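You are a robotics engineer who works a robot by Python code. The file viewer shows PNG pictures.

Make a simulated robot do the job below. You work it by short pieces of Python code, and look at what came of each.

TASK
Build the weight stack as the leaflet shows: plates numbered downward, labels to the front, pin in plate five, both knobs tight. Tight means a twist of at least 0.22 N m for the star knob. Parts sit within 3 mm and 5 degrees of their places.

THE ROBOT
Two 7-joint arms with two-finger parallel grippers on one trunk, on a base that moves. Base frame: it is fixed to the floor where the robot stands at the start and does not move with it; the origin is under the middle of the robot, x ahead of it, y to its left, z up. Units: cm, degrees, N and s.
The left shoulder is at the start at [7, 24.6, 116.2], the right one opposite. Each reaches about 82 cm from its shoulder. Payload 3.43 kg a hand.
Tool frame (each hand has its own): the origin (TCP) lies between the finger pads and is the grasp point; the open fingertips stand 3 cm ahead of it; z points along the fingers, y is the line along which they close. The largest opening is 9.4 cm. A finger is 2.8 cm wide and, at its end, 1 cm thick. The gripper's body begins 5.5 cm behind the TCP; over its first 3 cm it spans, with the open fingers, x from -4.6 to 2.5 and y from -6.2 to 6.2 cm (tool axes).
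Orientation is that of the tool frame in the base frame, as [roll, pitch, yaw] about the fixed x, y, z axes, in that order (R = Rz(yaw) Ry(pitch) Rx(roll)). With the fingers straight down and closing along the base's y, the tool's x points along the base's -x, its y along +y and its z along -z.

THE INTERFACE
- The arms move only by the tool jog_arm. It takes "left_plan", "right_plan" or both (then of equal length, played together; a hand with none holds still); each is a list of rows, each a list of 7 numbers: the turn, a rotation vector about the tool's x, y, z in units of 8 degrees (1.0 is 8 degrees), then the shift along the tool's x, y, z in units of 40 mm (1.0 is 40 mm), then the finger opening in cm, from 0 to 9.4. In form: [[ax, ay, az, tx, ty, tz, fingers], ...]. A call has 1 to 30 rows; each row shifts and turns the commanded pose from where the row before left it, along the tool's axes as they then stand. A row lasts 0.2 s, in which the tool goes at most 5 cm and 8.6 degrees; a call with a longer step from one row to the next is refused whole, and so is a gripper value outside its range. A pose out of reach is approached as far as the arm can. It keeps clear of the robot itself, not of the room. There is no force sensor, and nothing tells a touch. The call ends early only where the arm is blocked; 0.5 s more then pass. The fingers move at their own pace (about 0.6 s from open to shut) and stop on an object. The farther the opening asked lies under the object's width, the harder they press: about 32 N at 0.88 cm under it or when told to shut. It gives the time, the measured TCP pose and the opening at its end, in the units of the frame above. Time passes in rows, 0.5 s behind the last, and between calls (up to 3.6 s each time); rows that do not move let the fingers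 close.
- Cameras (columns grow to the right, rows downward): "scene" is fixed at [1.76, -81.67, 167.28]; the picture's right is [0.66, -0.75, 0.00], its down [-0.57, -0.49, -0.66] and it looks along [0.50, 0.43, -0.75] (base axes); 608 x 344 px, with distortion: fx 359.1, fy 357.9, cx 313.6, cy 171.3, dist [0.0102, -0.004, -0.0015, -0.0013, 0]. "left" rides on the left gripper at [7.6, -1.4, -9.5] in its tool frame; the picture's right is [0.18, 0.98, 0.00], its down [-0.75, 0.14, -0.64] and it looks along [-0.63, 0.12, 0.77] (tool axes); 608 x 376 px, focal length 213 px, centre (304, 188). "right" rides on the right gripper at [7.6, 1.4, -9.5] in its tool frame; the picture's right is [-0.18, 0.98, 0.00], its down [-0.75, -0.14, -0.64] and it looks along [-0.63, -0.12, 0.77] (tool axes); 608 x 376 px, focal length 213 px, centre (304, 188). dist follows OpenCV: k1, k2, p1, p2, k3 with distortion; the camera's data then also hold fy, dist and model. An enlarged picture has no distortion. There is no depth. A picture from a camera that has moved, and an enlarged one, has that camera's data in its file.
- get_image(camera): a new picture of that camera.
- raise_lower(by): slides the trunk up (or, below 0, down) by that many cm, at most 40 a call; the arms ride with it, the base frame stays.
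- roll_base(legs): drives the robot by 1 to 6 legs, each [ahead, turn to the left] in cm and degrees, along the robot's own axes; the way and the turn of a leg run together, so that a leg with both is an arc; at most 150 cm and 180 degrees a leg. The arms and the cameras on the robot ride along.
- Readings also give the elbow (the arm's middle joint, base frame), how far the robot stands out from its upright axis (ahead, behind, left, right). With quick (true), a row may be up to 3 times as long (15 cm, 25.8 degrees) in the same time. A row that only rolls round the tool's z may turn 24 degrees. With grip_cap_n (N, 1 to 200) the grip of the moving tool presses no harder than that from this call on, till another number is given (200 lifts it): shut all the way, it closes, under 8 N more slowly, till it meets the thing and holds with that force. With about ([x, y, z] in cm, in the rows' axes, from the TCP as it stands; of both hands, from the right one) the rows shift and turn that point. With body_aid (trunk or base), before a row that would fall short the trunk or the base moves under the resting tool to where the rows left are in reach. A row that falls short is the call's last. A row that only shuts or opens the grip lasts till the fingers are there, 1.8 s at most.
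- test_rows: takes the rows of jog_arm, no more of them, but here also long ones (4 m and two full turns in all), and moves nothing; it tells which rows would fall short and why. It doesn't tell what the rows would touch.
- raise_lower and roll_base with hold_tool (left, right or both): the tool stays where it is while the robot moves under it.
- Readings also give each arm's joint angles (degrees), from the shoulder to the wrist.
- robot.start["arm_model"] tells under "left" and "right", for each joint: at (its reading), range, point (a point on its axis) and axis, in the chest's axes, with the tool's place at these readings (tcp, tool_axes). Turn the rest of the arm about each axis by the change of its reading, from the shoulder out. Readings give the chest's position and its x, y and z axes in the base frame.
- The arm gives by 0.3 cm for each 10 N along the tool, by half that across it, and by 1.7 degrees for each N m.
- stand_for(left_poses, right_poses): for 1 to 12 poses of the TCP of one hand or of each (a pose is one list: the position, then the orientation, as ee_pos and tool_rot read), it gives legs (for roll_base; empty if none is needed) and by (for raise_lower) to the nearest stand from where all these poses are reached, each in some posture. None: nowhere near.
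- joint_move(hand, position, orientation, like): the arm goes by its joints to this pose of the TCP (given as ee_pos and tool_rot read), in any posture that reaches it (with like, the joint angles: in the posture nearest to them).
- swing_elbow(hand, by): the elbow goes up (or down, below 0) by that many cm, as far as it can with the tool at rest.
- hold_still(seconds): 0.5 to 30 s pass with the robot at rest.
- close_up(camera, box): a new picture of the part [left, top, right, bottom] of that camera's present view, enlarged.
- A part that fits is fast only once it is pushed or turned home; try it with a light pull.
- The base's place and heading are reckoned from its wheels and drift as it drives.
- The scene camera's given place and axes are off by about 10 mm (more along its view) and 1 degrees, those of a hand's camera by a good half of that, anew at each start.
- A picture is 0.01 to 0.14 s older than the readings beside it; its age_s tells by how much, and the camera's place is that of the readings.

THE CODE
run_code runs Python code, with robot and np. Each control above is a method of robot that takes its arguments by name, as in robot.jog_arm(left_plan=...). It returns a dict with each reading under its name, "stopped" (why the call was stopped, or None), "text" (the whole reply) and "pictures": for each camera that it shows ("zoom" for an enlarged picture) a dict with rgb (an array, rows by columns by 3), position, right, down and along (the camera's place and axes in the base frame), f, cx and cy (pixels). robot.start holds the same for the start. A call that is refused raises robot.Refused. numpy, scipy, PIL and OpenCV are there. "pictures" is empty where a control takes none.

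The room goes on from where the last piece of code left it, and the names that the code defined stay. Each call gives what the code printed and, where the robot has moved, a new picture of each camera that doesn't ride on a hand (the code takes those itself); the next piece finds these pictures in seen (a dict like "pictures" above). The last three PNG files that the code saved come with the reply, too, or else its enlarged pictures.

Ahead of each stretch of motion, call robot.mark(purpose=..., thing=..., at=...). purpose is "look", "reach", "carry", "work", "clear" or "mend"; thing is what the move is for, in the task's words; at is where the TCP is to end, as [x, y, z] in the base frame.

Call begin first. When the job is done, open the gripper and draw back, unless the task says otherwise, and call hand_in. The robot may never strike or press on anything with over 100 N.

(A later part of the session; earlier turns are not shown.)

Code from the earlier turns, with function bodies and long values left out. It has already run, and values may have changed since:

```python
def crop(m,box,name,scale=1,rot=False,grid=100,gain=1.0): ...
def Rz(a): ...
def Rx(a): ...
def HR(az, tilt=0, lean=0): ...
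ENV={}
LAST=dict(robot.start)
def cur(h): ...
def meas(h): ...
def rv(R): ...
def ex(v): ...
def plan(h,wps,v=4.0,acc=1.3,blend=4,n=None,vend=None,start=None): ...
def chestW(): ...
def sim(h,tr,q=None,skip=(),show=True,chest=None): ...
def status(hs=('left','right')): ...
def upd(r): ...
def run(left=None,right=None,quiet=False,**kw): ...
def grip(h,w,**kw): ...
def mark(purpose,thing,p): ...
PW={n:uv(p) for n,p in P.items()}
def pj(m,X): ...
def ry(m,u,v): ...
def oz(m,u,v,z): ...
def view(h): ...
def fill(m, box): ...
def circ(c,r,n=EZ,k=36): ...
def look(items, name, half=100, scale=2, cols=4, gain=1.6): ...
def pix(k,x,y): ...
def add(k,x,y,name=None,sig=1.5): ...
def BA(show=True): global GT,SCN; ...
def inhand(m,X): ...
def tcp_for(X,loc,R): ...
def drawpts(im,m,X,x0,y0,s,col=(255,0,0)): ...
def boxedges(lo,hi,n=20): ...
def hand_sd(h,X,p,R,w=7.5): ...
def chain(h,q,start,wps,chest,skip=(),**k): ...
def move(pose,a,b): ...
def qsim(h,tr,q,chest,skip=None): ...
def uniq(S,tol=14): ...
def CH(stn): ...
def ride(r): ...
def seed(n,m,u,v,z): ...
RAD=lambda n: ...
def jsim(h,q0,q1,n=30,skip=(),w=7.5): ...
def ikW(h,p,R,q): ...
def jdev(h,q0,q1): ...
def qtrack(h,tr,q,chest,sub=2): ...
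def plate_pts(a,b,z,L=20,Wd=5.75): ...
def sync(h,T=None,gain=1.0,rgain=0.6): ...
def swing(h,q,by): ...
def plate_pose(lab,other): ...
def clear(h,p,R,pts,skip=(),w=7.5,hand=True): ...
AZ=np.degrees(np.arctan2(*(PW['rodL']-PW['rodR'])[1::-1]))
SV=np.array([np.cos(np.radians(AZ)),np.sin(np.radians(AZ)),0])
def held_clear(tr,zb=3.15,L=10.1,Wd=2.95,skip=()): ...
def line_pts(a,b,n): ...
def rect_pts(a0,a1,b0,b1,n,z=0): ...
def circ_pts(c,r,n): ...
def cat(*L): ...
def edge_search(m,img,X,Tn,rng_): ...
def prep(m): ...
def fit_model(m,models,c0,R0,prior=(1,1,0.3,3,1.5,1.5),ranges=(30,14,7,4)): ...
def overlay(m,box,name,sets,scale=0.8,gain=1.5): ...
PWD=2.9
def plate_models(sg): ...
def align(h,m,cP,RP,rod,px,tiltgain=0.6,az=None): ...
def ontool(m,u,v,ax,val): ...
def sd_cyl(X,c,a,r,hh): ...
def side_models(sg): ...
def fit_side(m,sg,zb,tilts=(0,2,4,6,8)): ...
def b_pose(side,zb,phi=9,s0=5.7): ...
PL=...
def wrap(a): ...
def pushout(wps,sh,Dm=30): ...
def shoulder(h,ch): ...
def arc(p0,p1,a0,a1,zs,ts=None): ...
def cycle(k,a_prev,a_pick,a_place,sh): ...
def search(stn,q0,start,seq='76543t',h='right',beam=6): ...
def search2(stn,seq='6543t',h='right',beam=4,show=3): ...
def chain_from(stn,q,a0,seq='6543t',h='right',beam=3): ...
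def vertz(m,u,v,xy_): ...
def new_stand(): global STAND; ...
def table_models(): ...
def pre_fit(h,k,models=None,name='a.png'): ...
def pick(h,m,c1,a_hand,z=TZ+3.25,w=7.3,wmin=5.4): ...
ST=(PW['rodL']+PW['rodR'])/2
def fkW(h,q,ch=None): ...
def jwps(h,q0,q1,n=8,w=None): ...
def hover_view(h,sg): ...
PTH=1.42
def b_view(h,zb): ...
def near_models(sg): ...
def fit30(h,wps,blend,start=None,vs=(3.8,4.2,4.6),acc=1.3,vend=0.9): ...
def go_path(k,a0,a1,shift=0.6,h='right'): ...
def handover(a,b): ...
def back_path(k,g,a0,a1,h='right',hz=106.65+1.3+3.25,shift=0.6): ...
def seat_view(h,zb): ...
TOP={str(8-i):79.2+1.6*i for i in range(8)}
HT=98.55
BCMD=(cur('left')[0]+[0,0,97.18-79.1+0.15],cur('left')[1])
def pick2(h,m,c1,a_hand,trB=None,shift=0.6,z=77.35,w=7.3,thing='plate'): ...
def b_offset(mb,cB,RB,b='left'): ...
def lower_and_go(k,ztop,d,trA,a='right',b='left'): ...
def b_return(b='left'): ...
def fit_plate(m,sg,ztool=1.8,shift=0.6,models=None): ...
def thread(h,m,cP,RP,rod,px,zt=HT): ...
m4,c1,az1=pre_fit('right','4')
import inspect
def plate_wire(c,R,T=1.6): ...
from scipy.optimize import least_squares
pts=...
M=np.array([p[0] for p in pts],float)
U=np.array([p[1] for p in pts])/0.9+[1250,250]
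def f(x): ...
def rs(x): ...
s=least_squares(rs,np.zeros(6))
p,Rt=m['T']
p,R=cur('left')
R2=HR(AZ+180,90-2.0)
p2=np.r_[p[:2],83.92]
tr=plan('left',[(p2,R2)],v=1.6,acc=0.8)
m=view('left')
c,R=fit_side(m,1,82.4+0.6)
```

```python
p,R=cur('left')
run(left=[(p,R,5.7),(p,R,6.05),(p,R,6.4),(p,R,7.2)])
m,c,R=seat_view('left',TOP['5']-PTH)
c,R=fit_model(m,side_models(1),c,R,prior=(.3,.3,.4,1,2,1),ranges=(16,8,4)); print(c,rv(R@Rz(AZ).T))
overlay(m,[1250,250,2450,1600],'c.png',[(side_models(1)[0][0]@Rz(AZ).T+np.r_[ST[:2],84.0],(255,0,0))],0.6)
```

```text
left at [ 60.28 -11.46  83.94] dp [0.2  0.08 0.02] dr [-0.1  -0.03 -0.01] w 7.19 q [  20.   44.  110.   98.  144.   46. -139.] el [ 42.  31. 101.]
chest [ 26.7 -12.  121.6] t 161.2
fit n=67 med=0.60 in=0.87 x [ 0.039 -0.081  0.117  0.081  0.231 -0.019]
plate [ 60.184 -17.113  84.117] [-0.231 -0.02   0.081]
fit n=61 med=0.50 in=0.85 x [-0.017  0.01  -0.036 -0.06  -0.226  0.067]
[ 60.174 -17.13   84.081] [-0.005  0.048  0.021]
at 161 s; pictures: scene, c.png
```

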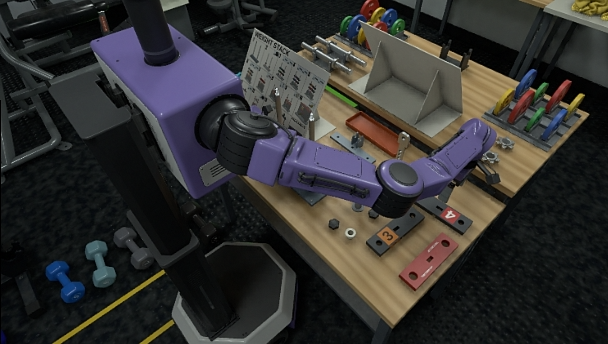

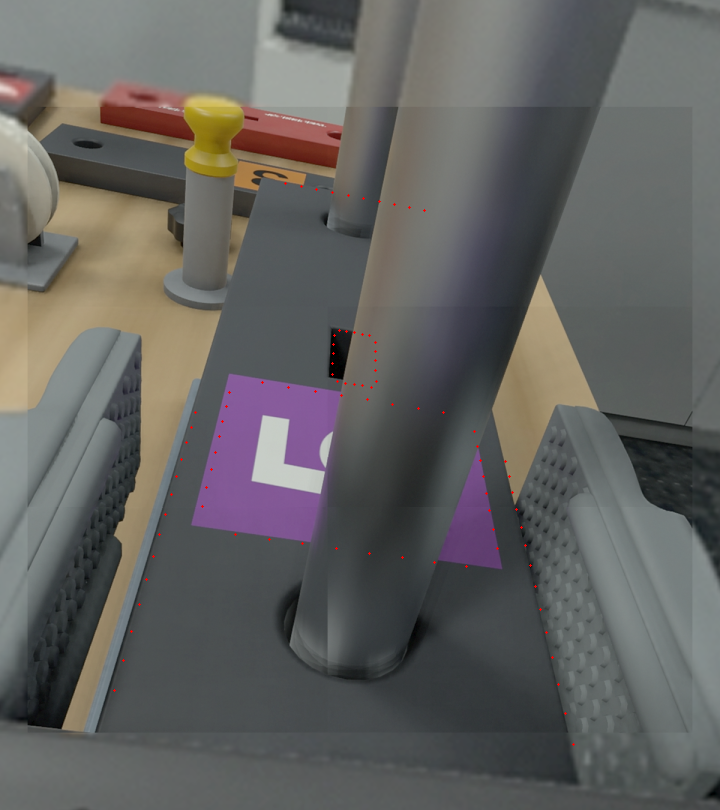

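```python
BCMD=(np.array([60.077,-11.531,97.7]),HR(AZ+180,90-0.5))
def b_return(b='left'):
    p,R=cur(b); t0=[(p+[0,0,0.2],R,8.4)]
    return t0+plan(b,[(BCMD[0]+[-0.38,0,0.12],BCMD[1],9.4)],start=t0[-1],v=3,acc=1.0)
sim('left',b_return())
print(c1,az1)
a0=az1+360; R=HR(a0); g=np.r_[c1[:2],77.35]+0.6*R[:,0]
t1=plan('right',[(g+[0,0,4],R,7.3),(g,R,7.3)],v=2.4,acc=0.9,vend=0.45,blend=1.5); q=sim('right',t1,skip=('p4',))
wp=back_path('4',g,a0,AZ+360,hz=111.4); t2=plan('right',wp,start=(g,R,0),v=4.0); q=sim('right',t2,q); held_clear(t2)
t3=plan('right',[(np.r_[wp[-1][0][:2],100.35],)],start=t2[-1],v=2); q=sim('right',t3,q)
print([np.round(w[0],1) for w in wp]); print(list(ENV))
```

```text
left rows 9 err 0.01 lim 18 q [  28.   57.  111.  123.  146.   33. -120.] el [ 43.  35. 106.] [(2.73, 'rodL', 'body', 0), (3.4, 'rodL', 'fing', 0), (4.93, 'leaf', 'body', 0), (5.74, 'rodL', 'body2', 2)]
[ 83.799 -57.809  75.629] -85.70504554731293
right rows 9 err 0.00 lim 41 q [ 57.  44. 105.  44. -77. -79. -73.] el [ 53. -55. 110.] [(11.65, 'stem', 'wrist', 8), (12.05, 'stem', 'body', 0), (12.08, 'stem', 'body2', 1), (13.12, 'stem', 'flange', 2)]
right rows 30 err 0.00 lim 19 q [  80.   28.  115.  125.  -28. -145. -117.] el [ 60. -48. 118.] [(4.76, 'rodR', 'fing', 25), (5.2, 'rodL', 'fing', 29), (10.65, 'rodR', 'body', 29), (10.99, 'stem', 'body', 4)]
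held {'rodL': (1.45, 29), 'rodR': (1.45, 29), 'stem': (5.09, 5), 'pulley': (7.18, 1), 'pin': (14.95, 3), 'leaf': (17.83, 24)}
right rows 7 err 0.00 lim 16 q [  56.   28.  114.  127.  -51. -147. -122.] el [ 57. -48. 108.] [(2.7, 'rodR', 'body', 6), (3.6, 'rodL', 'body', 6), (3.71, 'rodR', 'body2', 6), (4.7, 'rodL', 'fing', 1)]
[array([ 83.8, -58.4,  86. ]), array([ 82.7, -56.3,  99. ]), array([ 77.9, -47.9, 108. ]), array([ 70.8, -35.4, 113. ]), array([ 64.8, -24.9, 114.5]), array([ 60.8, -17.8, 113.5]), array([ 60.1, -16.6, 111.4])]
['rodR', 'rodL', 'leaf', 'stem', 'pin', 'pulley']
at 161 s; pictures: none, as the robot has not moved
```

```python
g,R,ok=pick2('right',m4,c1,az1+360,b_return(),thing='plate 4')
if ok:
    wp=back_path('4',g,az1+360,AZ+360,hz=111.4); mark('carry','plate 4',np.r_[ST[:2],100.35])
    ok=run(right=plan('right',wp,v=4.0,vend=0.6))
    if ok: vh,cP,RP,rod=hover_view('right',+1); print(rod,pj(vh,PW[rod]))
```

```text
left at [ 59.72 -11.54  97.82] dp [ 0.03 -0.01  0.  ] dr [-0.06  0.24 -0.11] w 9.38 q [  27.   57.  113.  123.  145.   33. -119.] el [ 43.  36. 106.]
right at [ 84.05 -58.45  77.41] dp [ 0.21 -0.04  0.06] dr [ 0.43 -0.37 -0.34] w 7.38 q [ 58.  44. 104.  43. -76. -79. -73.] el [ 54. -55. 110.]
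chest [ 26.7 -12.  121.6] t 163.9
A width 5.78
right at [ 60.51 -16.4  111.89] dp [0.41 0.15 0.49] dr [ 0.4   0.1  -0.41] w 5.78 q [  83.   29.  113.  124.  -29. -141. -120.] el [ 60. -48. 119.]
chest [ 26.9 -12.1 121.5] t 173.4
fit n=119 med=0.84 in=0.73 x [ 0.001 -0.017 -0.028  0.152 -0.393 -0.233]
in hand [-0.599  0.017  1.828] [-0.233 -0.393  0.152] world [ 60.52  -16.95  110.026] az 90.23 up [-0.003 -0.02   1.   ]
rodL [1623.997  161.05 ]
at 173 s; pictures: scene, a.png, b.png
```

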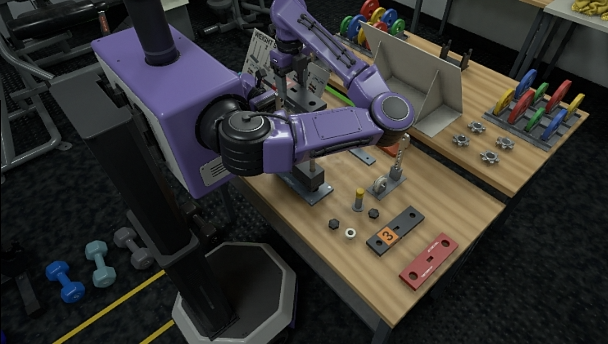

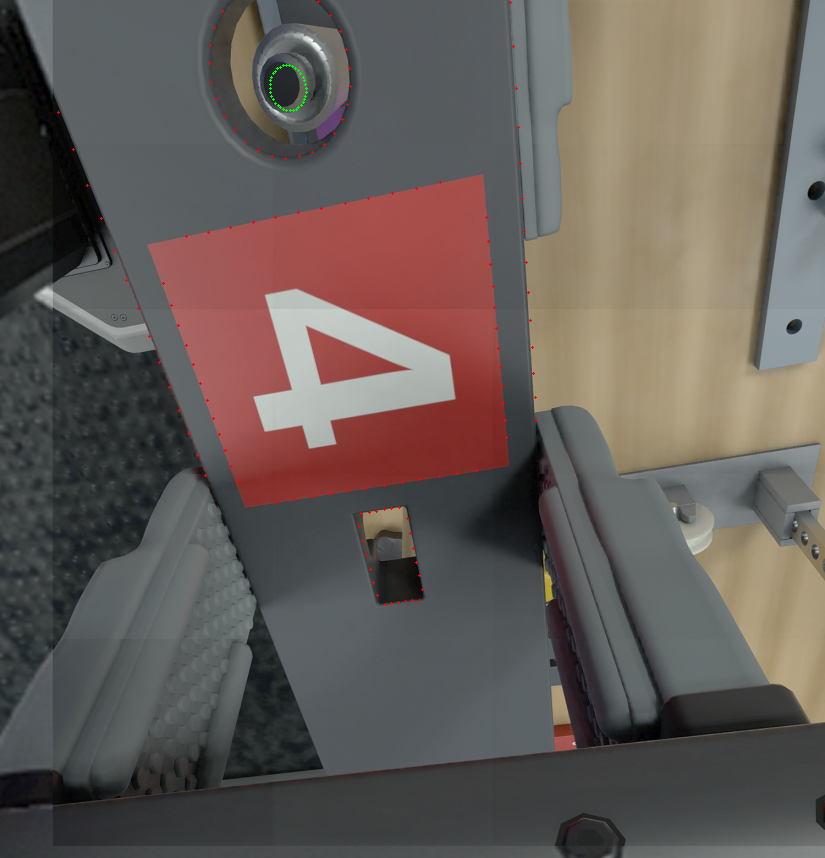

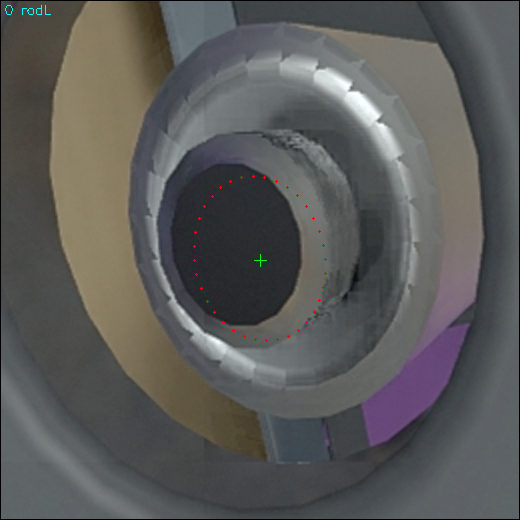

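```python
def b_offset(mb,cB,RB,b='left'):
    sg=1 if b=='left' else -1
    p,R=mb['T']; want=cB+RB@[sg*5.7,0,-0.8]; d=want-p; w=rv(RB@Rz(AZ).T)-rv(R@HR(AZ+(180 if sg>0 else 0),90).T)
    print('B should move',d,'turn',w); return d,w
ok=thread('right',vh,cP,RP,rod,pix(0,237,244))
if ok:
    mb,cB,RB=b_view('left',HT-PTH); d,w=b_offset(mb,cB,RB)
```

```text
view err [ 0.087 -0.075  0.   ] move [-0.504 -0.127] turn [-0.682  0.119  0.043]
right at [ 60.11 -16.57 108.89] dp [ 0.02 -0.01 -0.14] dr [-0.26 -0.15 -0.16] w 5.78 q [  78.   29.  112.  127.  -35. -140. -120.] el [ 60. -48. 117.]
chest [ 26.9 -12.1 121.5] t 175.5
err [ 0.107 -0.088 -0.138]
right at [ 60.06 -16.51 100.38] dp [ 0.05 -0.02  0.  ] dr [-0.36 -0.25 -0.06] w 5.78 q [  62.   30.  109.  128.  -55. -138. -127.] el [ 57. -49. 110.]
chest [ 26.8 -11.9 121.5] t 178.0
fit n=60 med=0.75 in=0.77 x [ 0.011  0.061 -0.042  0.172  0.46  -0.18 ]
plate [ 60.042 -17.142  98.508] [-0.459 -0.182  0.172]
B should move [ 0.137 -0.154 -0.139] turn [-0.822 -0.678  0.042]
at 178 s; pictures: scene, a.png
```

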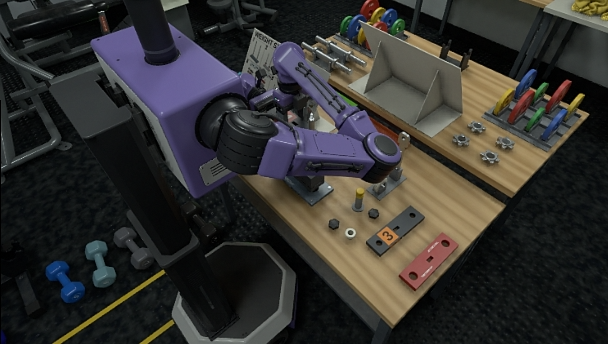

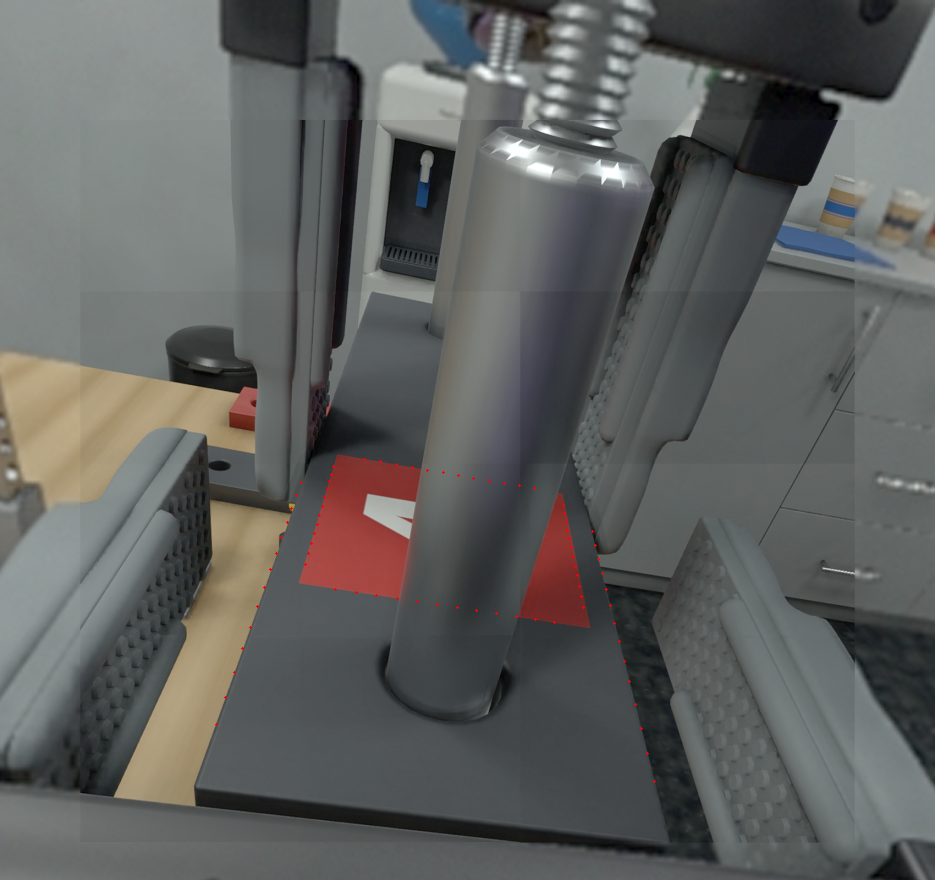

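```python
c3,az3=plate_pose(*PL['3']); a3=az3+180; print(c3,az3)
wp,g3=go_path('3',AZ+360,a3); p,R=cur('right')
trA=plan('right',[(p+[0,0,6],R,7.6)]+wp,start=(p+[0,0,.3],R,7.6),v=4.0); q=sim('right',trA)
R=HR(a3); t1=plan('right',[(g3,R,7.3)],start=trA[-1],v=2.4); q=sim('right',t1,q)
wb=back_path('3',g3,a3,AZ+180,hz=111.4); t2=plan('right',wb,start=(g3,R,0),v=4.0); q=sim('right',t2,q); held_clear(t2)
t3=plan('right',[(np.r_[wb[-1][0][:2],100.35],)],start=t2[-1],v=2); q=sim('right',t3,q)
print([np.round(w[0],1) for w in wp]); print([np.round(w[0],1) for w in wb])
```

```text
[ 68.106 -53.484  75.602] 178.4459867010139
right rows 19 err 0.00 lim 13 q [  52.   83.  106.  109.  -77.  -84. -128.] el [ 39. -65. 118.] [(2.91, 'rodR', 'body', 0), (3.32, 'rodR', 'fing', 7), (3.68, 'rodL', 'body', 0), (4.6, 'rodR', 'body2', 0)]
right rows 6 err 0.00 lim 36 q [  45.   74.  101.   96.  -88.  -70. -133.] el [ 42. -63. 114.] [(7.0, 'pulley', 'fing', 3), (7.52, 'pin', 'body', 5), (7.61, 'pulley', 'body', 5), (7.7, 'pin', 'fing', 1)]
right rows 20 err 0.00 lim 14 q [  99.   36.   99.  127.  -35. -119.   43.] el [ 59. -51. 126.] [(4.32, 'rodR', 'fing', 16), (6.32, 'rodL', 'fing', 19), (7.74, 'pin', 'body', 0), (8.08, 'pulley', 'body', 0)]
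held {'rodL': (1.45, 19), 'rodR': (1.45, 19), 'pulley': (7.92, 1), 'pin': (9.59, 2), 'stem': (10.43, 0), 'leaf': (21.29, 19)}
right rows 7 err 0.00 lim 15 q [  82.   37.   93.  129.  -59. -113.   40.] el [ 59. -51. 118.] [(2.7, 'rodL', 'body', 6), (3.6, 'rodR', 'body', 6), (3.72, 'rodL', 'body2', 6), (4.7, 'rodR', 'fing', 1)]
[array([ 60.1, -17.2, 112. ]), array([ 61.8, -24.4, 114. ]), array([ 64. , -33.5, 112. ]), array([ 66.1, -42.6, 106. ]), array([ 68. , -50.6,  98. ]), array([ 68.7, -53.5,  88. ])]
[array([ 68.7, -53.5,  86. ]), array([ 68.3, -51.7,  99. ]), array([ 66.6, -44.6, 108. ]), array([ 64. , -33.8, 113. ]), array([ 61.8, -24.9, 114.5]), array([ 60.4, -18.8, 113.5]), array([ 60.1, -17.8, 111.4])]
at 178 s; pictures: none, as the robot has not moved
```

```python
PREV={'4':84.0,'3':85.6,'2':87.2,'1':88.8,'t':90.4}
def lower_and_go(k,d,trA,a='right',b='left',thing=None,wa=7.5,gap=1.38):
    thing=thing or 'plate '+k; pb,Rb=cur(b); sg=1 if b=='left' else -1; dd=np.array([d[0]*0.8,d[1]*0.5,np.clip(d[2],-0.4,0.4)*0.9]); azb=AZ+(180 if sg>0 else 0)
    R1=HR(azb,90.0)
    mark('reach',thing,pb+dd); run(**{b:[(pb+dd,R1,7.2),(pb+dd,R1,0)]},quiet=True); print('B width',LAST[b+'_width'],meas(b)[0],rv(meas(b)[1]@R1.T))
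    if not 5.5<LAST[b+'_width']<5.98: return False
    p,R=cur(a); end=np.r_[BCMD[0][:2],PREV[k]+gap]
    mark('carry',thing,end)
    run(**{a:[(p,R,wa),(p+[0,0,0.3],R,7.6)]},quiet=True)
    trB=plan(b,[(np.r_[end[:2],pb[2]-3],HR(azb,90.3)),(end,HR(azb,89.5))],v=2.0,acc=0.8,vend=0.35)
    return run(**{a:trA,b:trB})
ok=lower_and_go('4',d,trA)
m=view('left'); fill(m,[1350,450,2350,1450]); c,R=fit_side(m,1,84.0+0.6+0.18)
overlay(m,[1250,250,2450,1600],'c.png',[(side_models(1)[0][0]@R.T+c,(255,0,0))],0.6)
```

```text
B width 5.79 [ 60.072 -11.5    97.75 ] [ 0.198 -0.029 -0.114]
left at [ 60.08 -11.37  85.37] dp [-0.    0.16 -0.01] dr [ 0.44  0.58 -0.01] w 5.79 q [  19.   46.  112.  101.  143.   45. -136.] el [ 42.  32. 101.]
right at [ 68.33 -53.55  88.11] dp [-0.38 -0.05  0.11] dr [-0.4  -0.09 -0.29] w 7.59 q [  65.   84.   93.  110.  -76.  -84. -127.] el [ 39. -65. 119.]
chest [ 26.8 -11.9 121.1] t 185.8
fit n=50 med=0.52 in=0.86 x [-0.178 -0.037 -0.048 -0.093  0.292  0.578]
t0 1.5 centre [ 60.141 -17.326  85.93 ] rot [ 1.205  0.585 -0.085] ends z 86.0881267374397 85.77200362618987
at 186 s; pictures: scene, c.png
```

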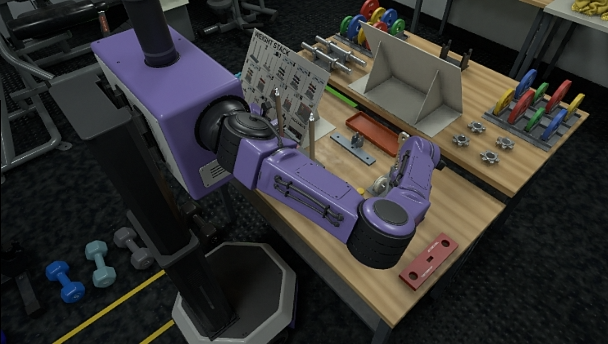

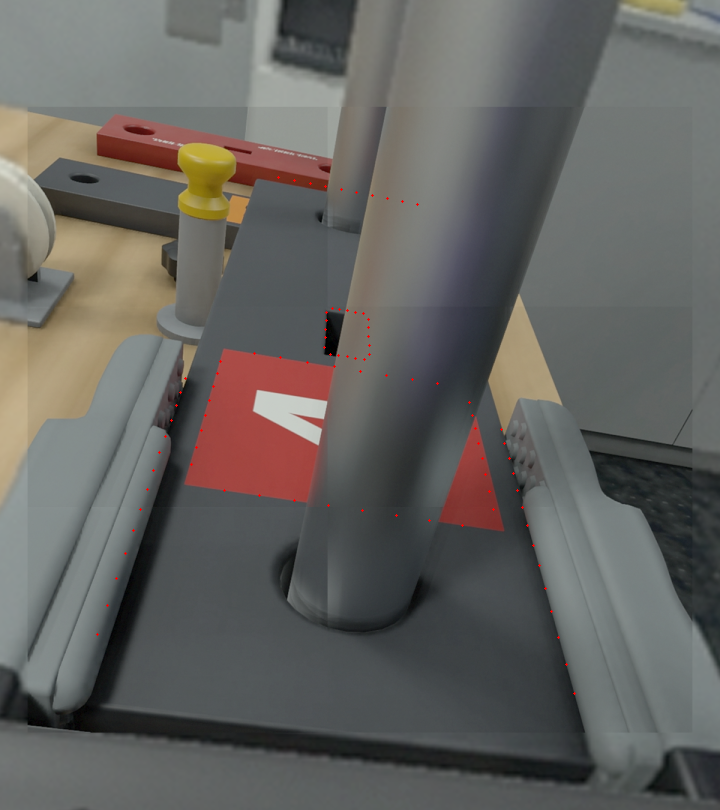

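```python
def b_release(k,b='left',thing=None,show=True):
    p,R=cur(b); mark('clear',thing or 'plate '+k,p)
    run(**{b:[(p,R,5.7),(p,R,6.05),(p,R,6.4),(p,R,7.4)]},quiet=True)
    if show:
        sg=1 if b=='left' else -1
        m=view(b); fill(m,[1350,450,2350,1450]); c,R=fit_model(m,side_models(sg),np.r_[ST[:2],TOP[k]],Rz(AZ),prior=(.3,.3,.4,1,2,1),ranges=(20,8,4)); print('seat',c,rv(R@Rz(AZ).T))
        overlay(m,[1250,250,2450,1600],'c.png',[(side_models(sg)[0][0]@Rz(AZ).T+np.r_[ST[:2],TOP[k]],(255,0,0))],0.5)
b_release('4')
m3,c1,az1=pre_fit('right','3'); print(c1,az1)
```

```text
fit n=59 med=0.49 in=0.92 x [-0.028 -0.038  0.068 -0.121  0.066  0.095]
seat [ 60.141 -17.18   85.668] [-0.067  0.095 -0.121]
fit n=115 med=0.47 in=0.92 x [-0.027  0.027  0.055  0.077 -0.012 -0.002]
plate [ 68.132 -53.512  75.657] d [ 0.026 -0.028  0.055] daz 0.08
[ 68.132 -53.512  75.657] 178.52273598853424
at 187 s; pictures: scene, c.png, a.png
```

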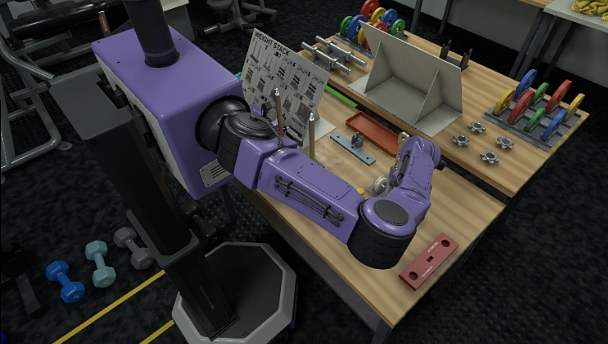

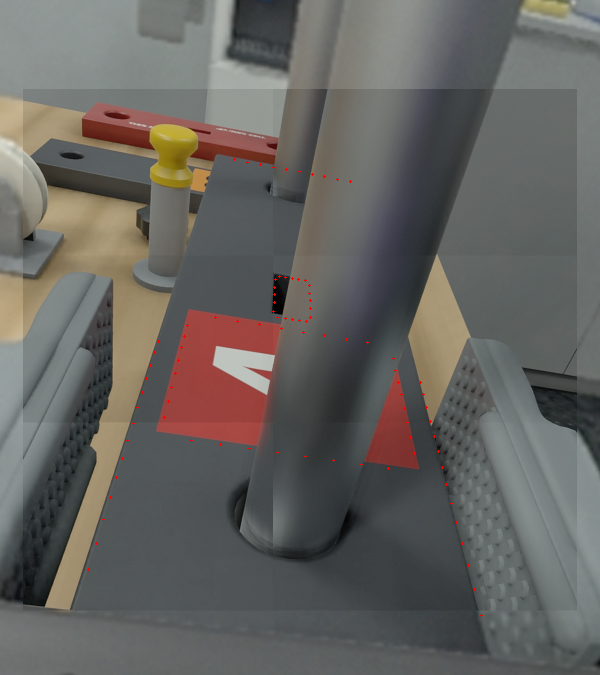

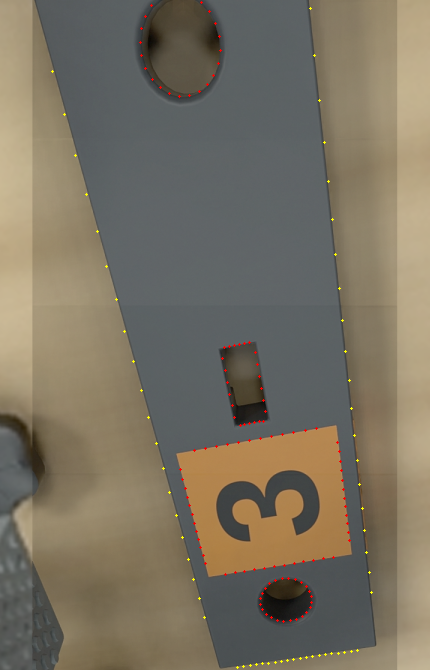

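```python
BCMD=(np.array([60.077,-11.6,97.62]),HR(AZ+180,90))
def b_return(b='left'):
    p,R=cur(b); t0=[(p+[0,0,0.3],R,8.4)]
    return t0+plan(b,[(BCMD[0]+[-0.28,0,0.08],BCMD[1],9.4)],start=t0[-1],v=3,acc=1.0)
g,R,ok=pick2('right',m3,c1,az1+180,b_return(),thing='plate 3')
if ok:
    wp=back_path('3',g,az1+180,AZ+180,hz=111.4); mark('carry','plate 3',np.r_[ST[:2],100.35])
    ok=run(right=plan('right',wp,v=4.0,vend=0.6))
    if ok: vh,cP,RP,rod=hover_view('right',-1); print(rod,pj(vh,PW[rod]))
```

```text
left at [ 59.95 -11.6   97.62] dp [ 0.16 -0.   -0.08] dr [-0.07  0.07 -0.01] w 9.22 q [  25.   55.  114.  121.  144.   35. -120.] el [ 43.  35. 105.]
right at [ 68.89 -53.61  77.35] dp [ 0.16 -0.08  0.  ] dr [ 0.    0.1  -0.07] w 7.4 q [  57.   73.   86.   95.  -87.  -66. -134.] el [ 43. -64. 116.]
chest [ 26.8 -11.9 121.9] t 189.6
A width 5.78
right at [ 60.38 -17.79 111.43] dp [ 0.28 -0.03  0.03] dr [-0.    0.   -0.01] w 5.78 q [ 106.   36.   92.  126.  -36. -112.   37.] el [ 58. -51. 129.]
chest [ 26.9 -12.  121.7] t 195.9
fit n=123 med=0.53 in=0.90 x [ 0.113 -0.006  0.058  0.226 -1.027  0.181]
in hand [-0.713 -0.006  1.742] [ 0.181 -1.027  0.226] world [ 60.384 -17.097 109.751] az 90.58 up [ 0.005 -0.013  1.   ]
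rodR [1690.207  121.893]
at 196 s; pictures: scene, a.png, b.png
```

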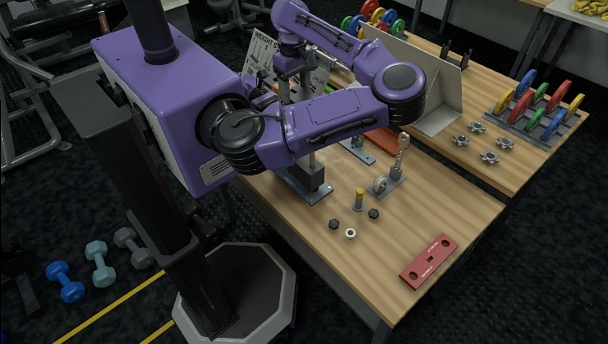

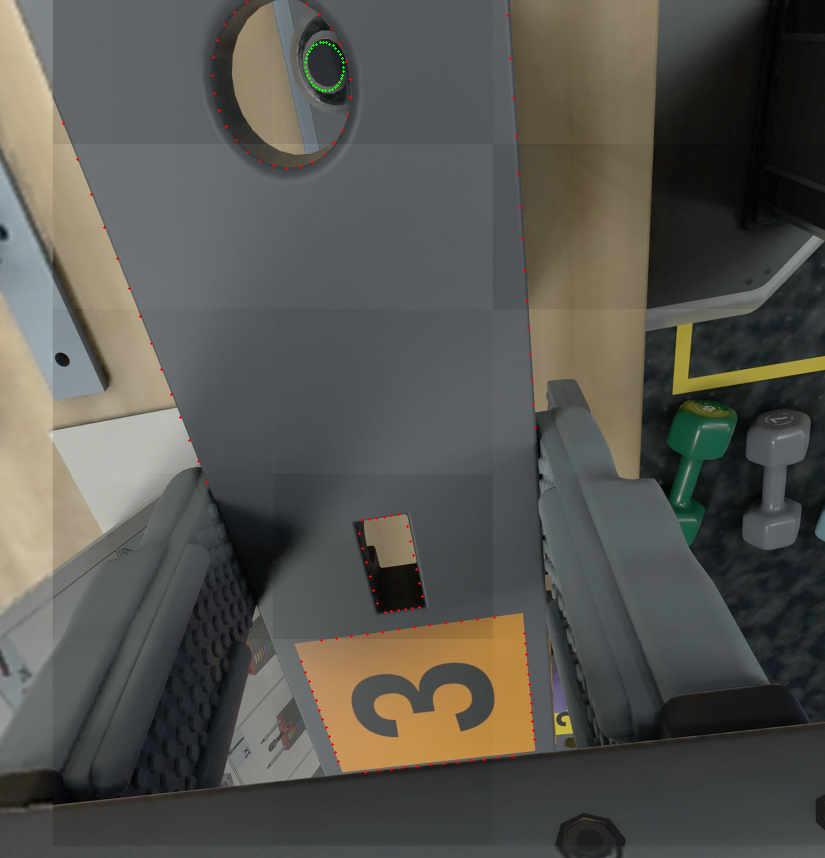

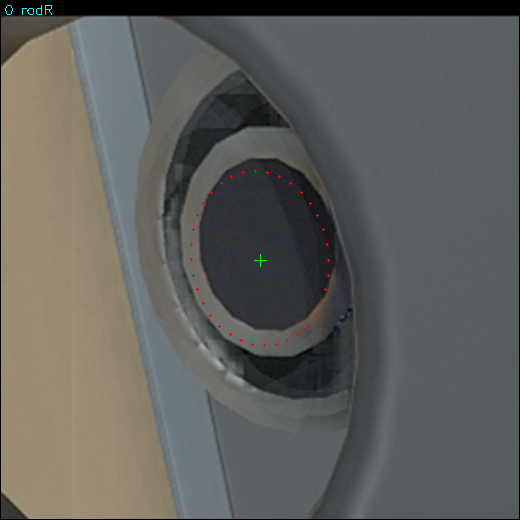

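```python
ok=thread('right',vh,cP,RP,rod,pix(0,267,243))
if ok:
    mb,cB,RB=b_view('left',HT-PTH); d,w=b_offset(mb,cB,RB)
```

```text
view err [0.044 0.051 0.   ] move [-0.325 -0.107] turn [-0.458 -0.172 -0.316]
right at [ 59.99 -17.85 100.24] dp [-0.11 -0.01 -0.06] dr [ 0.22 -0.23  0.01] w 5.78 q [  92.   36.   85.  130.  -59. -104.   36.] el [ 59. -51. 122.]
chest [ 26.9 -11.9 121.4] t 198.9
fit n=51 med=0.74 in=0.76 x [ 0.029  0.085 -0.105  0.615  0.256 -0.464]
plate [ 60.018 -17.124  98.445] [-0.254 -0.465  0.615]
B should move [-0.233  0.258 -0.007] turn [-0.049 -0.819  0.69 ]
at 199 s; pictures: scene, a.png
```

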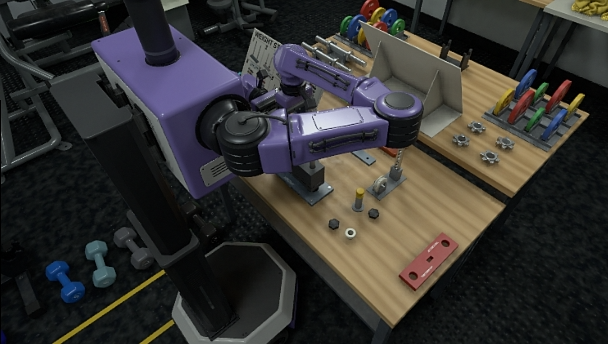

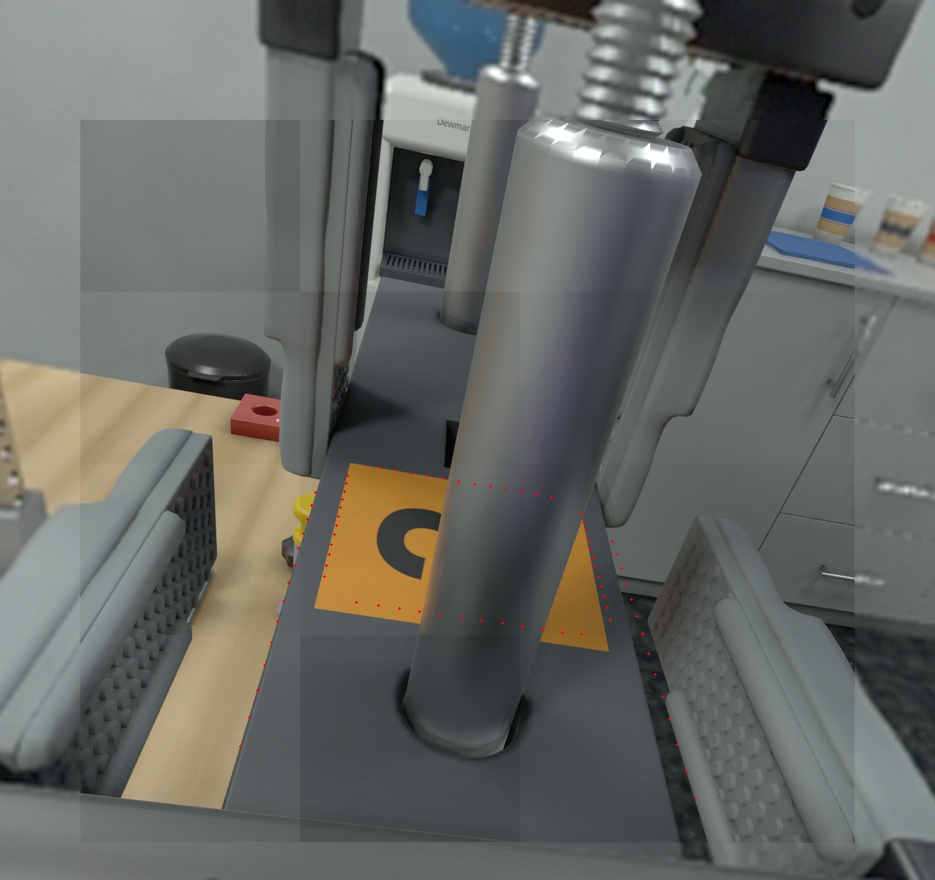

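```python
def fit_pts(m,pts,scale,org,c0,R0,prior=(.2,.3,2,1,2,1)):
    M=np.array([p[0] for p in pts],float); U=np.array([p[1] for p in pts])/scale+org
    f=lambda x:(c0+x[:3],R0@ex(x[3:]))
    s=least_squares(lambda x:np.r_[(pj(m,M@f(x)[1].T+f(x)[0])-U).ravel(),x/np.array(prior)*1.5],np.zeros(6)); print('res',s.fun[:-6].round(1)); return f(s.x)
cB,RB=fit_pts(mb,[((1.6,-2.39,0),(350,463)),((6,-2.39,0),(315,607)),((6,2.39,0),(608,651))],0.55,[1000,0],np.r_[ST[:2],98.5],Rz(AZ))
cB,RB=fit_model(mb,near_models(1),cB,RB,prior=(.4,.4,.3,.7,.7,.7),ranges=(8,6,4)); print(cB,rv(RB@Rz(AZ).T)); d,w=b_offset(mb,cB,RB)
overlay(mb,[1000,0,2700,1600],'a.png',[(near_models(1)[0][0]@RB.T+cB,(255,0,0))],0.55)
# right hand as B
p,R=cur('right'); RBr=HR(AZ,90); pBr=np.r_[(ST-5.7*SV)[:2],97.7]
print(PL, pBr)
```

```text
res [-0.   0.3 -0.1 -0.1  0.1 -0.1]
fit n=65 med=0.43 in=0.83 x [-0.039 -0.003  0.017  0.024  0.737  0.171]
[ 60.022 -17.145  98.532] [-3.816 -0.319  0.076]
B should move [-0.175  0.175 -0.272] turn [-3.611 -0.673  0.152]
{'7': ('p7R', 'p7L'), '6': ('p6R', 'p6L'), '5': ('p5L', 'p5R'), '4': ('p4R', 'p4L'), '3': ('p3N', 'p3F'), '2': ('p2L', 'p2R'), '1': ('p1L', 'p1R'), 't': ('tpN', 'tpF')} [ 60.13  -22.853  97.7  ]
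at 199 s; pictures: a.png
```

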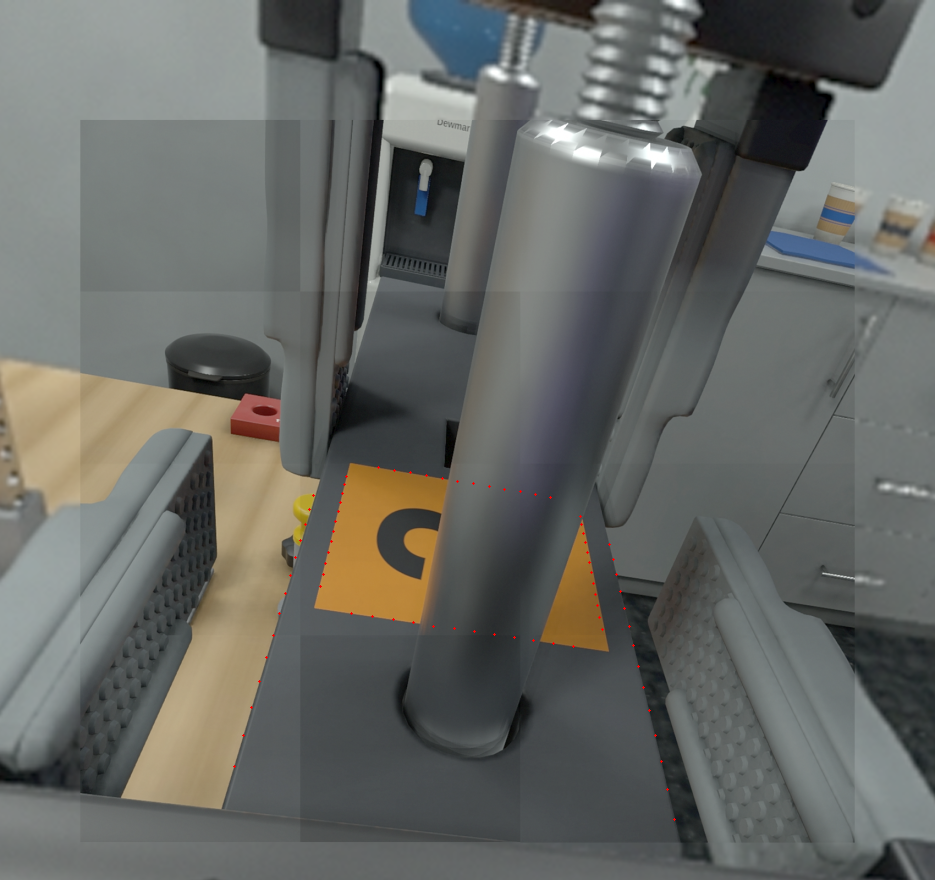

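```python
p,R=cur('right'); st=(p+[0,0,.3],R,7.6)
def ptilt(v,z,t,az=AZ+180,u=60.13,w=9.0): return (np.array([u,v,z]),HR(az,t),w)
# option U: camera underneath
wpU=[ptilt(-18.5,104.5,0),ptilt(-26,106,-25),ptilt(-28,102,-60),ptilt(-26,98.5,-85),ptilt(-22.85,97.7,-90,w=9.4)]
trU=plan('right',wpU,start=st,v=3.5); q=sim('right',trU); 
t=plan('right',[(np.array([60.13,-22.85,88.6]),)],start=trU[-1],v=2); qU=sim('right',t,q)
# option T: camera on top
for via in (180,360):
    aa=np.linspace(270,90 if via==180 else 450,6)
    wpT=[ptilt(-18.5,108,0),ptilt(-26,110,0,aa[1]),ptilt(-32,108,10,aa[2]),ptilt(-34,104,30,aa[3]),ptilt(-33,100,60,aa[4]),ptilt(-29,98,88,aa[5]),ptilt(-22.85,97.7,90,aa[5],w=9.4)]
    trT=plan('right',wpT,start=st,v=3.5); q=sim('right',trT); t=plan('right',[(np.array([60.13,-22.85,88.6]),)],start=trT[-1],v=2); sim('right',t,q)
# left: from B end to plate 2
c2,az2=plate_pose(*PL['2']); c1_,az1_=plate_pose(*PL['1']); print(c2,az2,c1_,az1_)
```

```text
right rows 18 err 0.01 lim 2 q [  51.   76.   86.  122.   15.  -51. -119.] el [ 42. -64. 115.] [(2.9, 'rodR', 'body', 17), (2.99, 'rodL', 'body', 0), (3.67, 'rodR', 'fing', 6), (4.55, 'rodL', 'body2', 0)]
right rows 6 err 0.00 lim 23 q [  44.   65.   84.  106.   18.  -57. -128.] el [ 44. -62. 110.] [(2.83, 'pin', 'wrist', 5), (2.9, 'rodR', 'body', 0), (3.89, 'rodR', 'fing', 0), (5.9, 'rodR', 'body2', 0)]
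right rows 38 err 0.00 lim 8 q [ 79.  73.  57. 122.  27. -52.  51.] el [ 44. -64. 118.] [(0.67, 'rodR', 'fing', 13), (2.9, 'rodR', 'body', 37), (2.93, 'rodL', 'body', 0), (4.53, 'rodL', 'body2', 0)]
right rows 6 err 0.00 lim 23 q [ 66.  62.  58. 106.  35. -59.  40.] el [ 48. -61. 113.] [(2.89, 'pin', 'wrist', 5), (2.9, 'rodR', 'body', 0), (3.88, 'rodR', 'fing', 0), (5.9, 'rodR', 'body2', 0)]
right rows 38 err 14.46 lim 0 q [ 170.  147.   -1.  142.  -62.  -98. -172.] el [ 33. -52.  97.] [(0.64, 'rodR', 'fing', 13), (2.9, 'rodR', 'body', 37), (2.93, 'rodL', 'body', 0), (4.52, 'rodL', 'body2', 0)]
right rows 6 err 18.24 lim 0 q [ 170.  147.  -13.  136.  -78.  -94. -172.] el [ 33. -52.  97.] [(2.9, 'rodR', 'body', 0), (3.88, 'rodR', 'fing', 0), (4.0, 'pin', 'flange', 5), (5.9, 'rodR', 'body2', 0)]
[51.553 23.149 75.6  ] 89.10075795769154 [62.348 23.431 75.605] 89.02570877028414
at 199 s; pictures: none, as the robot has not moved
```

```python
BR=(np.array([60.13,-22.8,97.7]),HR(AZ+180,-90))
wpU=[ptilt(-18.3,104.5,0,w=8),ptilt(-21,110,-3,u=62),ptilt(-29,109,-20,u=65.5),ptilt(-32,103,-50,u=64.5),ptilt(-29.5,98.5,-82,u=60.5),ptilt(-26.5,97.7,-90,w=9.4),(BR[0],BR[1],9.4)]
trU=plan('right',wpU,start=st,v=3.8); q=sim('right',trU); 
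wpU=[ptilt(-18.3,103.8,0,w=9.4),ptilt(-25,106.5,-12,u=62,w=9.4),ptilt(-30.5,105,-35,u=64,w=9.4),ptilt(-30.5,100.5,-62,u=62.5,w=9.4),ptilt(-27.5,98,-86,u=60.3,w=9.4),(BR[0],BR[1],9.4)]
trU2=plan('right',wpU,start=st,v=3.8); q=sim('right',trU2); 
Q,em=qtrack('right',trU2,LAST['right_joint angles'],chestW()); print(Q.min(0).round(),Q.max(0).round())
# left
s0=(np.array([60.08,-11.6,87.0]),HR(AZ+180,89.5),7.4); ql=sim('left',plan('left',[s0[:2]],v=2),show=False)
def l_go(k,s0,a=AZ+180):
    c,az=plate_pose(*PL[k]); a1=az+180; g=np.r_[c[:2],88]+0.6*HR(a1)[:,0]; p=s0[0]
    return plan('left',[(p+[0,4,0.8],HR(a,84),8),(p+[-1,11,2.5],HR(a,60),7.5),(np.r_[(p+(g-p)*0.7)[:2],90],HR(a1,22),7.3),(g,HR(a1),7.3)],start=s0,v=4.0),g,a1
def l_back(g,a1,hz=111.4):
    sh=shoulder('left',chestW()); S=np.r_[ST[:2],0]+0.6*HR(AZ+180)[:,0]
    W=pushout(arc(g,S,a1,AZ+180,[84,97,107,112.5,114,113.3],ts=[0,.06,.27,.55,.8,.97]),sh,31)
    return W+[(np.r_[S[:2],hz],HR(AZ+180))]
for k in '21':
    tr,g,a1=l_go(k,s0); q=sim('left',tr,ql); gg=np.r_[g[:2],77.35]
    q=sim('left',plan('left',[(gg,)],start=tr[-1],v=2.4),q)
    wb=l_back(gg,a1); t2=plan('left',wb,start=(gg,HR(a1),0),v=4); q=sim('left',t2,q); held_clear(t2)
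    t3=plan('left',[(np.r_[wb[-1][0][:2],100.35],)],start=t2[-1],v=2); q=sim('left',t3,q); print([w[0].round(1) for w in wb])
```

```text
right rows 19 err 0.01 lim 13 q [  52.   76.   86.  122.   15.  -51. -120.] el [ 42. -64. 115.] [(0.12, 'rodR', 'fing', 5), (2.85, 'rodR', 'body', 18), (2.96, 'rodL', 'body', 0), (4.54, 'rodL', 'body2', 0)]
right rows 17 err 0.01 lim 8 q [  52.   76.   86.  122.   15.  -51. -120.] el [ 42. -64. 115.] [(1.22, 'rodR', 'fing', 5), (2.85, 'rodR', 'body', 16), (2.99, 'rodL', 'body', 0), (4.57, 'rodL', 'body2', 0)]
[  52.   36.   85.  122.  -59. -106. -120.] [ 95.  90. 102. 136.  15. -51.  36.]
left rows 16 err 0.41 lim 0 q [ 66. 106.  76. 144.  42.  76. -68.] el [ 29.  41. 123.] [(2.96, 'rodL', 'fing', 0), (3.51, 'rodL', 'body', 0), (6.51, 'rodL', 'body2', 0), (6.99, 'leaf', 'body', 1)]
left rows 6 err 0.00 lim 0 q [ 60.  90.  65. 130.  32.  60. -52.] el [ 36.  42. 119.] [(11.51, 'leaf', 'fing', 5), (14.03, 'leaf', 'body', 5), (15.53, 'leaf', 'body2', 5)]
left rows 20 err 0.00 lim 4 q [ 95.  11. 101. 109.  55. 124. -33.] el [ 63.  15. 124.] [(3.89, 'rodL', 'fing', 15), (5.2, 'rodR', 'fing', 19), (10.65, 'rodL', 'body', 19), (12.97, 'leaf', 'fing', 6)]
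held {'rodL': (1.45, 19), 'rodR': (1.45, 19), 'leaf': (11.26, 6), 'stem': (26.46, 19), 'pin': (27.96, 19), 'pulley': (31.91, 19)}
left rows 7 err 0.00 lim 33 q [ 83.  12.  92. 111.  47. 114. -28.] el [ 63.  16. 118.] [(2.7, 'rodL', 'body', 6), (3.6, 'rodR', 'body', 6), (3.72, 'rodL', 'body2', 6), (4.7, 'rodR', 'fing', 1)]
[array([51.5, 22.5, 84. ]), array([63.6, 20.1, 97. ]), array([ 64.9,  11.7, 107. ]), array([ 60.8,   0.4, 112.5]), array([ 58.4,  -9.7, 114. ]), array([ 59.8, -16.5, 113.3]), array([ 60.1, -17.8, 111.4])]
left rows 16 err 0.01 lim 14 q [ 59.  88.  94. 127.  49.  83. -73.] el [ 37.  42. 119.] [(2.96, 'rodL', 'fing', 0), (3.51, 'rodL', 'body', 0), (5.89, 'leaf', 'fing', 15), (6.51, 'rodL', 'body2', 0)]
left rows 6 err 0.00 lim 18 q [ 51.  77.  88. 114.  44.  68. -65.] el [ 41.  40. 115.] [(0.74, 'leaf', 'fing', 5), (4.59, 'leaf', 'body', 5), (6.09, 'leaf', 'body2', 5)]
left rows 19 err 0.00 lim 11 q [ 89.   9. 106. 109.  45. 133. -38.] el [ 63.  15. 122.] [(3.89, 'rodL', 'fing', 14), (4.5, 'leaf', 'fing', 0), (5.1, 'leaf', 'body', 0), (5.2, 'rodR', 'fing', 18)]
held {'rodL': (1.45, 18), 'rodR': (1.45, 18), 'leaf': (2.67, 0), 'stem': (26.46, 18), 'pin': (27.96, 18), 'pulley': (31.91, 18)}
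left rows 7 err 0.00 lim 32 q [ 76.  11.  97. 111.  37. 122. -34.] el [ 62.  15. 115.] [(2.7, 'rodL', 'body', 6), (3.6, 'rodR', 'body', 6), (3.72, 'rodL', 'body2', 6), (4.7, 'rodR', 'fing', 1)]
[array([62.3, 22.8, 84. ]), array([63.7, 20.4, 97. ]), array([ 64.7,  11.9, 107. ]), array([ 61.1,   0.5, 112.5]), array([ 60.6,  -9.6, 114. ]), array([ 60.2, -16.5, 113.3]), array([ 60.1, -17.8, 111.4])]
at 199 s; pictures: none, as the robot has not moved
```

```python
wpU=[ptilt(-18.3,103.8,0,w=9.4),ptilt(-25,107.5,-8,u=61.2,w=9.4),ptilt(-31.5,106,-32,u=64.5,w=9.4),ptilt(-31,100.5,-62,u=63,w=9.4),ptilt(-27.5,98,-86,u=60.3,w=9.4),(BR[0],BR[1],9.4)]
trU=plan('right',wpU,start=st,v=3.8,vend=0.5); q=sim('right',trU)
def lower_and_go(k,d,trA,a='right',b='left',thing=None,wa=7.5,gap=1.38,pitch=0.0,BC=None):
    BC=BC or BCMD; thing=thing or 'plate '+k; pb,Rb=cur(b); sg=1 if b=='left' else -1; dd=np.array([d[0]*0.8,d[1]*0.5,np.clip(d[2],-0.45,0.45)*0.95])
    up=lambda t:Rx(-sg*t)@BC[1]      # t>0: fingertips up
    R1=up(pitch)
    mark('reach',thing,pb+dd); run(**{b:[(pb+dd,R1,7.2),(pb+dd,R1,0)]},quiet=True); print('B width',LAST[b+'_width'],meas(b)[0],rv(meas(b)[1]@R1.T))
    if not 5.5<LAST[b+'_width']<5.98: return False
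    p,R=cur(a); end=np.r_[BC[0][:2],PREV[k]+gap]
    mark('carry',thing,end)
    run(**{a:[(p,R,wa),(p+[0,0,0.3],R,7.6)]},quiet=True)
    trB=plan(b,[(np.r_[end[:2],pb[2]-1.2],up(0.3)),(end,up(-0.5))],v=2.0,acc=0.6,vend=0.35,blend=0.5)
    return run(**{a:trA,b:trB})
print((Rx(-2.5)@BCMD[1])[:,2])
ok=lower_and_go('3',d,trU,pitch=2.5)
m=view('left'); fill(m,[1350,450,2350,1450]); c,R=fit_side(m,1,85.6+0.6+0.18)
overlay(m,[1250,250,2450,1600],'c.png',[(side_models(1)[0][0]@R.T+c,(255,0,0))],0.6)
```

```text
right rows 20 err 0.01 lim 7 q [  53.   76.   85.  122.   15.  -51. -120.] el [ 42. -64. 115.] [(1.7, 'rodR', 'fing', 5), (2.85, 'rodR', 'body', 19), (2.99, 'rodL', 'body', 0), (4.57, 'rodL', 'body2', 0)]
[ 0.005 -0.999  0.044]
B width 5.98 [ 60.025 -11.535  97.46 ] [-0.464 -0.467 -0.104]
fit n=6 med=1.01 in=0.67 x [-0.024  0.002  0.049 -6.115  0.005 -0.025]
t0 7.0 centre [ 60.101 -17.12   86.834] rot [ 6.986  0.382 -6.109] ends z 87.74260638946856 85.9260204678169
at 200 s; pictures: scene, c.png
```

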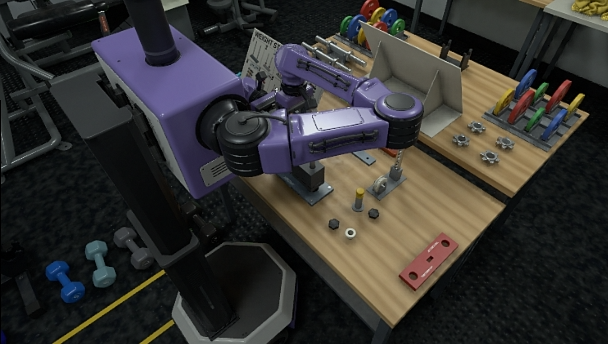

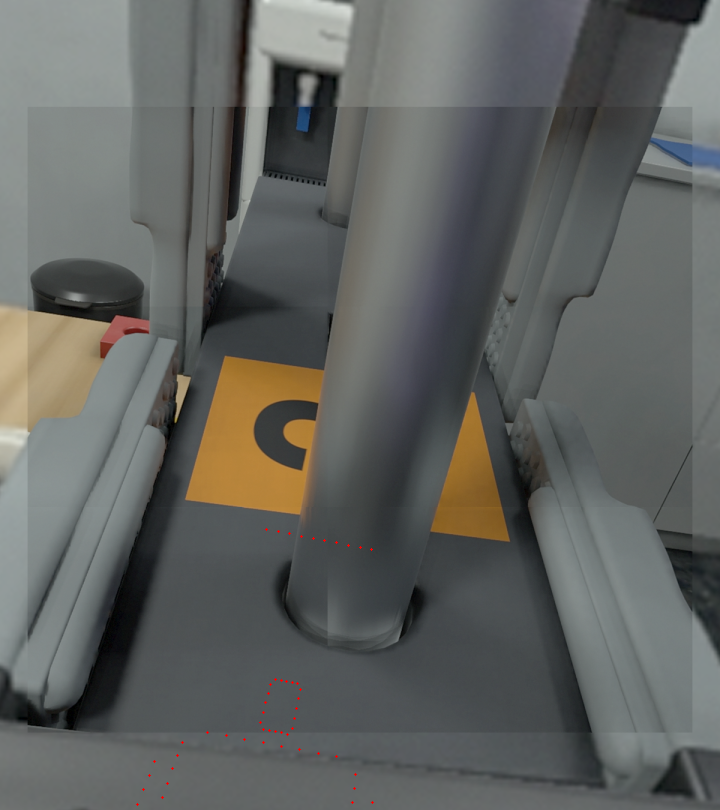

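```python
cB,RB=fit_pts(m,[((1.6,-2.39,0),(225,356)),((6,-2.39,0),(186,499)),((6,2.39,0),(509,542)),((-10,-PWD,0),(259,177))],0.6,[1250,250],np.r_[ST[:2],98.5],Rz(AZ))
cB,RB=fit_model(m,side_models(1),cB,RB,prior=(.4,.4,.3,.7,.7,.7),ranges=(8,6,4)); print(cB,rv(RB@Rz(AZ).T))
p,Rt=m['T']
for s_ in (5.45,10):
    for y in (-2.9,2.9): print(s_,y,'top in tool',Rt.T@(cB+RB@[s_,y,0]-p))
status()
```

```text
res [ 1.2  0.5 -0.6 -0.5  0.   0.1 -0.6 -0.1]
fit n=57 med=0.72 in=0.84 x [ 0.024 -0.006  0.036  0.138  0.218  0.24 ]
[ 60.034 -16.999  98.541] [-3.133  0.564 -0.067]
5.45 -2.9 top in tool [ 0.728 -2.845  0.055]
5.45 2.9 top in tool [0.823 2.954 0.057]
10 -2.9 top in tool [ 0.728 -2.843 -4.495]
10 2.9 top in tool [ 0.823  2.956 -4.493]
left at [ 60.03 -11.54  97.46] dp [ 0.37 -0.02  0.02] dr [-0.46 -0.47 -0.1 ] w 5.98 q [  23.   55.  116.  120.  147.   37. -125.] el [ 42.  35. 104.]
right at [ 60.03 -17.87 100.19] dp [-0.07 -0.02 -0.11] dr [ 0.62  0.57 -0.19] w 5.8 q [  92.   36.   85.  129.  -59. -104.   36.] el [ 59. -51. 122.]
chest [ 26.9 -12.  121.4] t 200.3
at 200 s; pictures: none, as the robot has not moved
```

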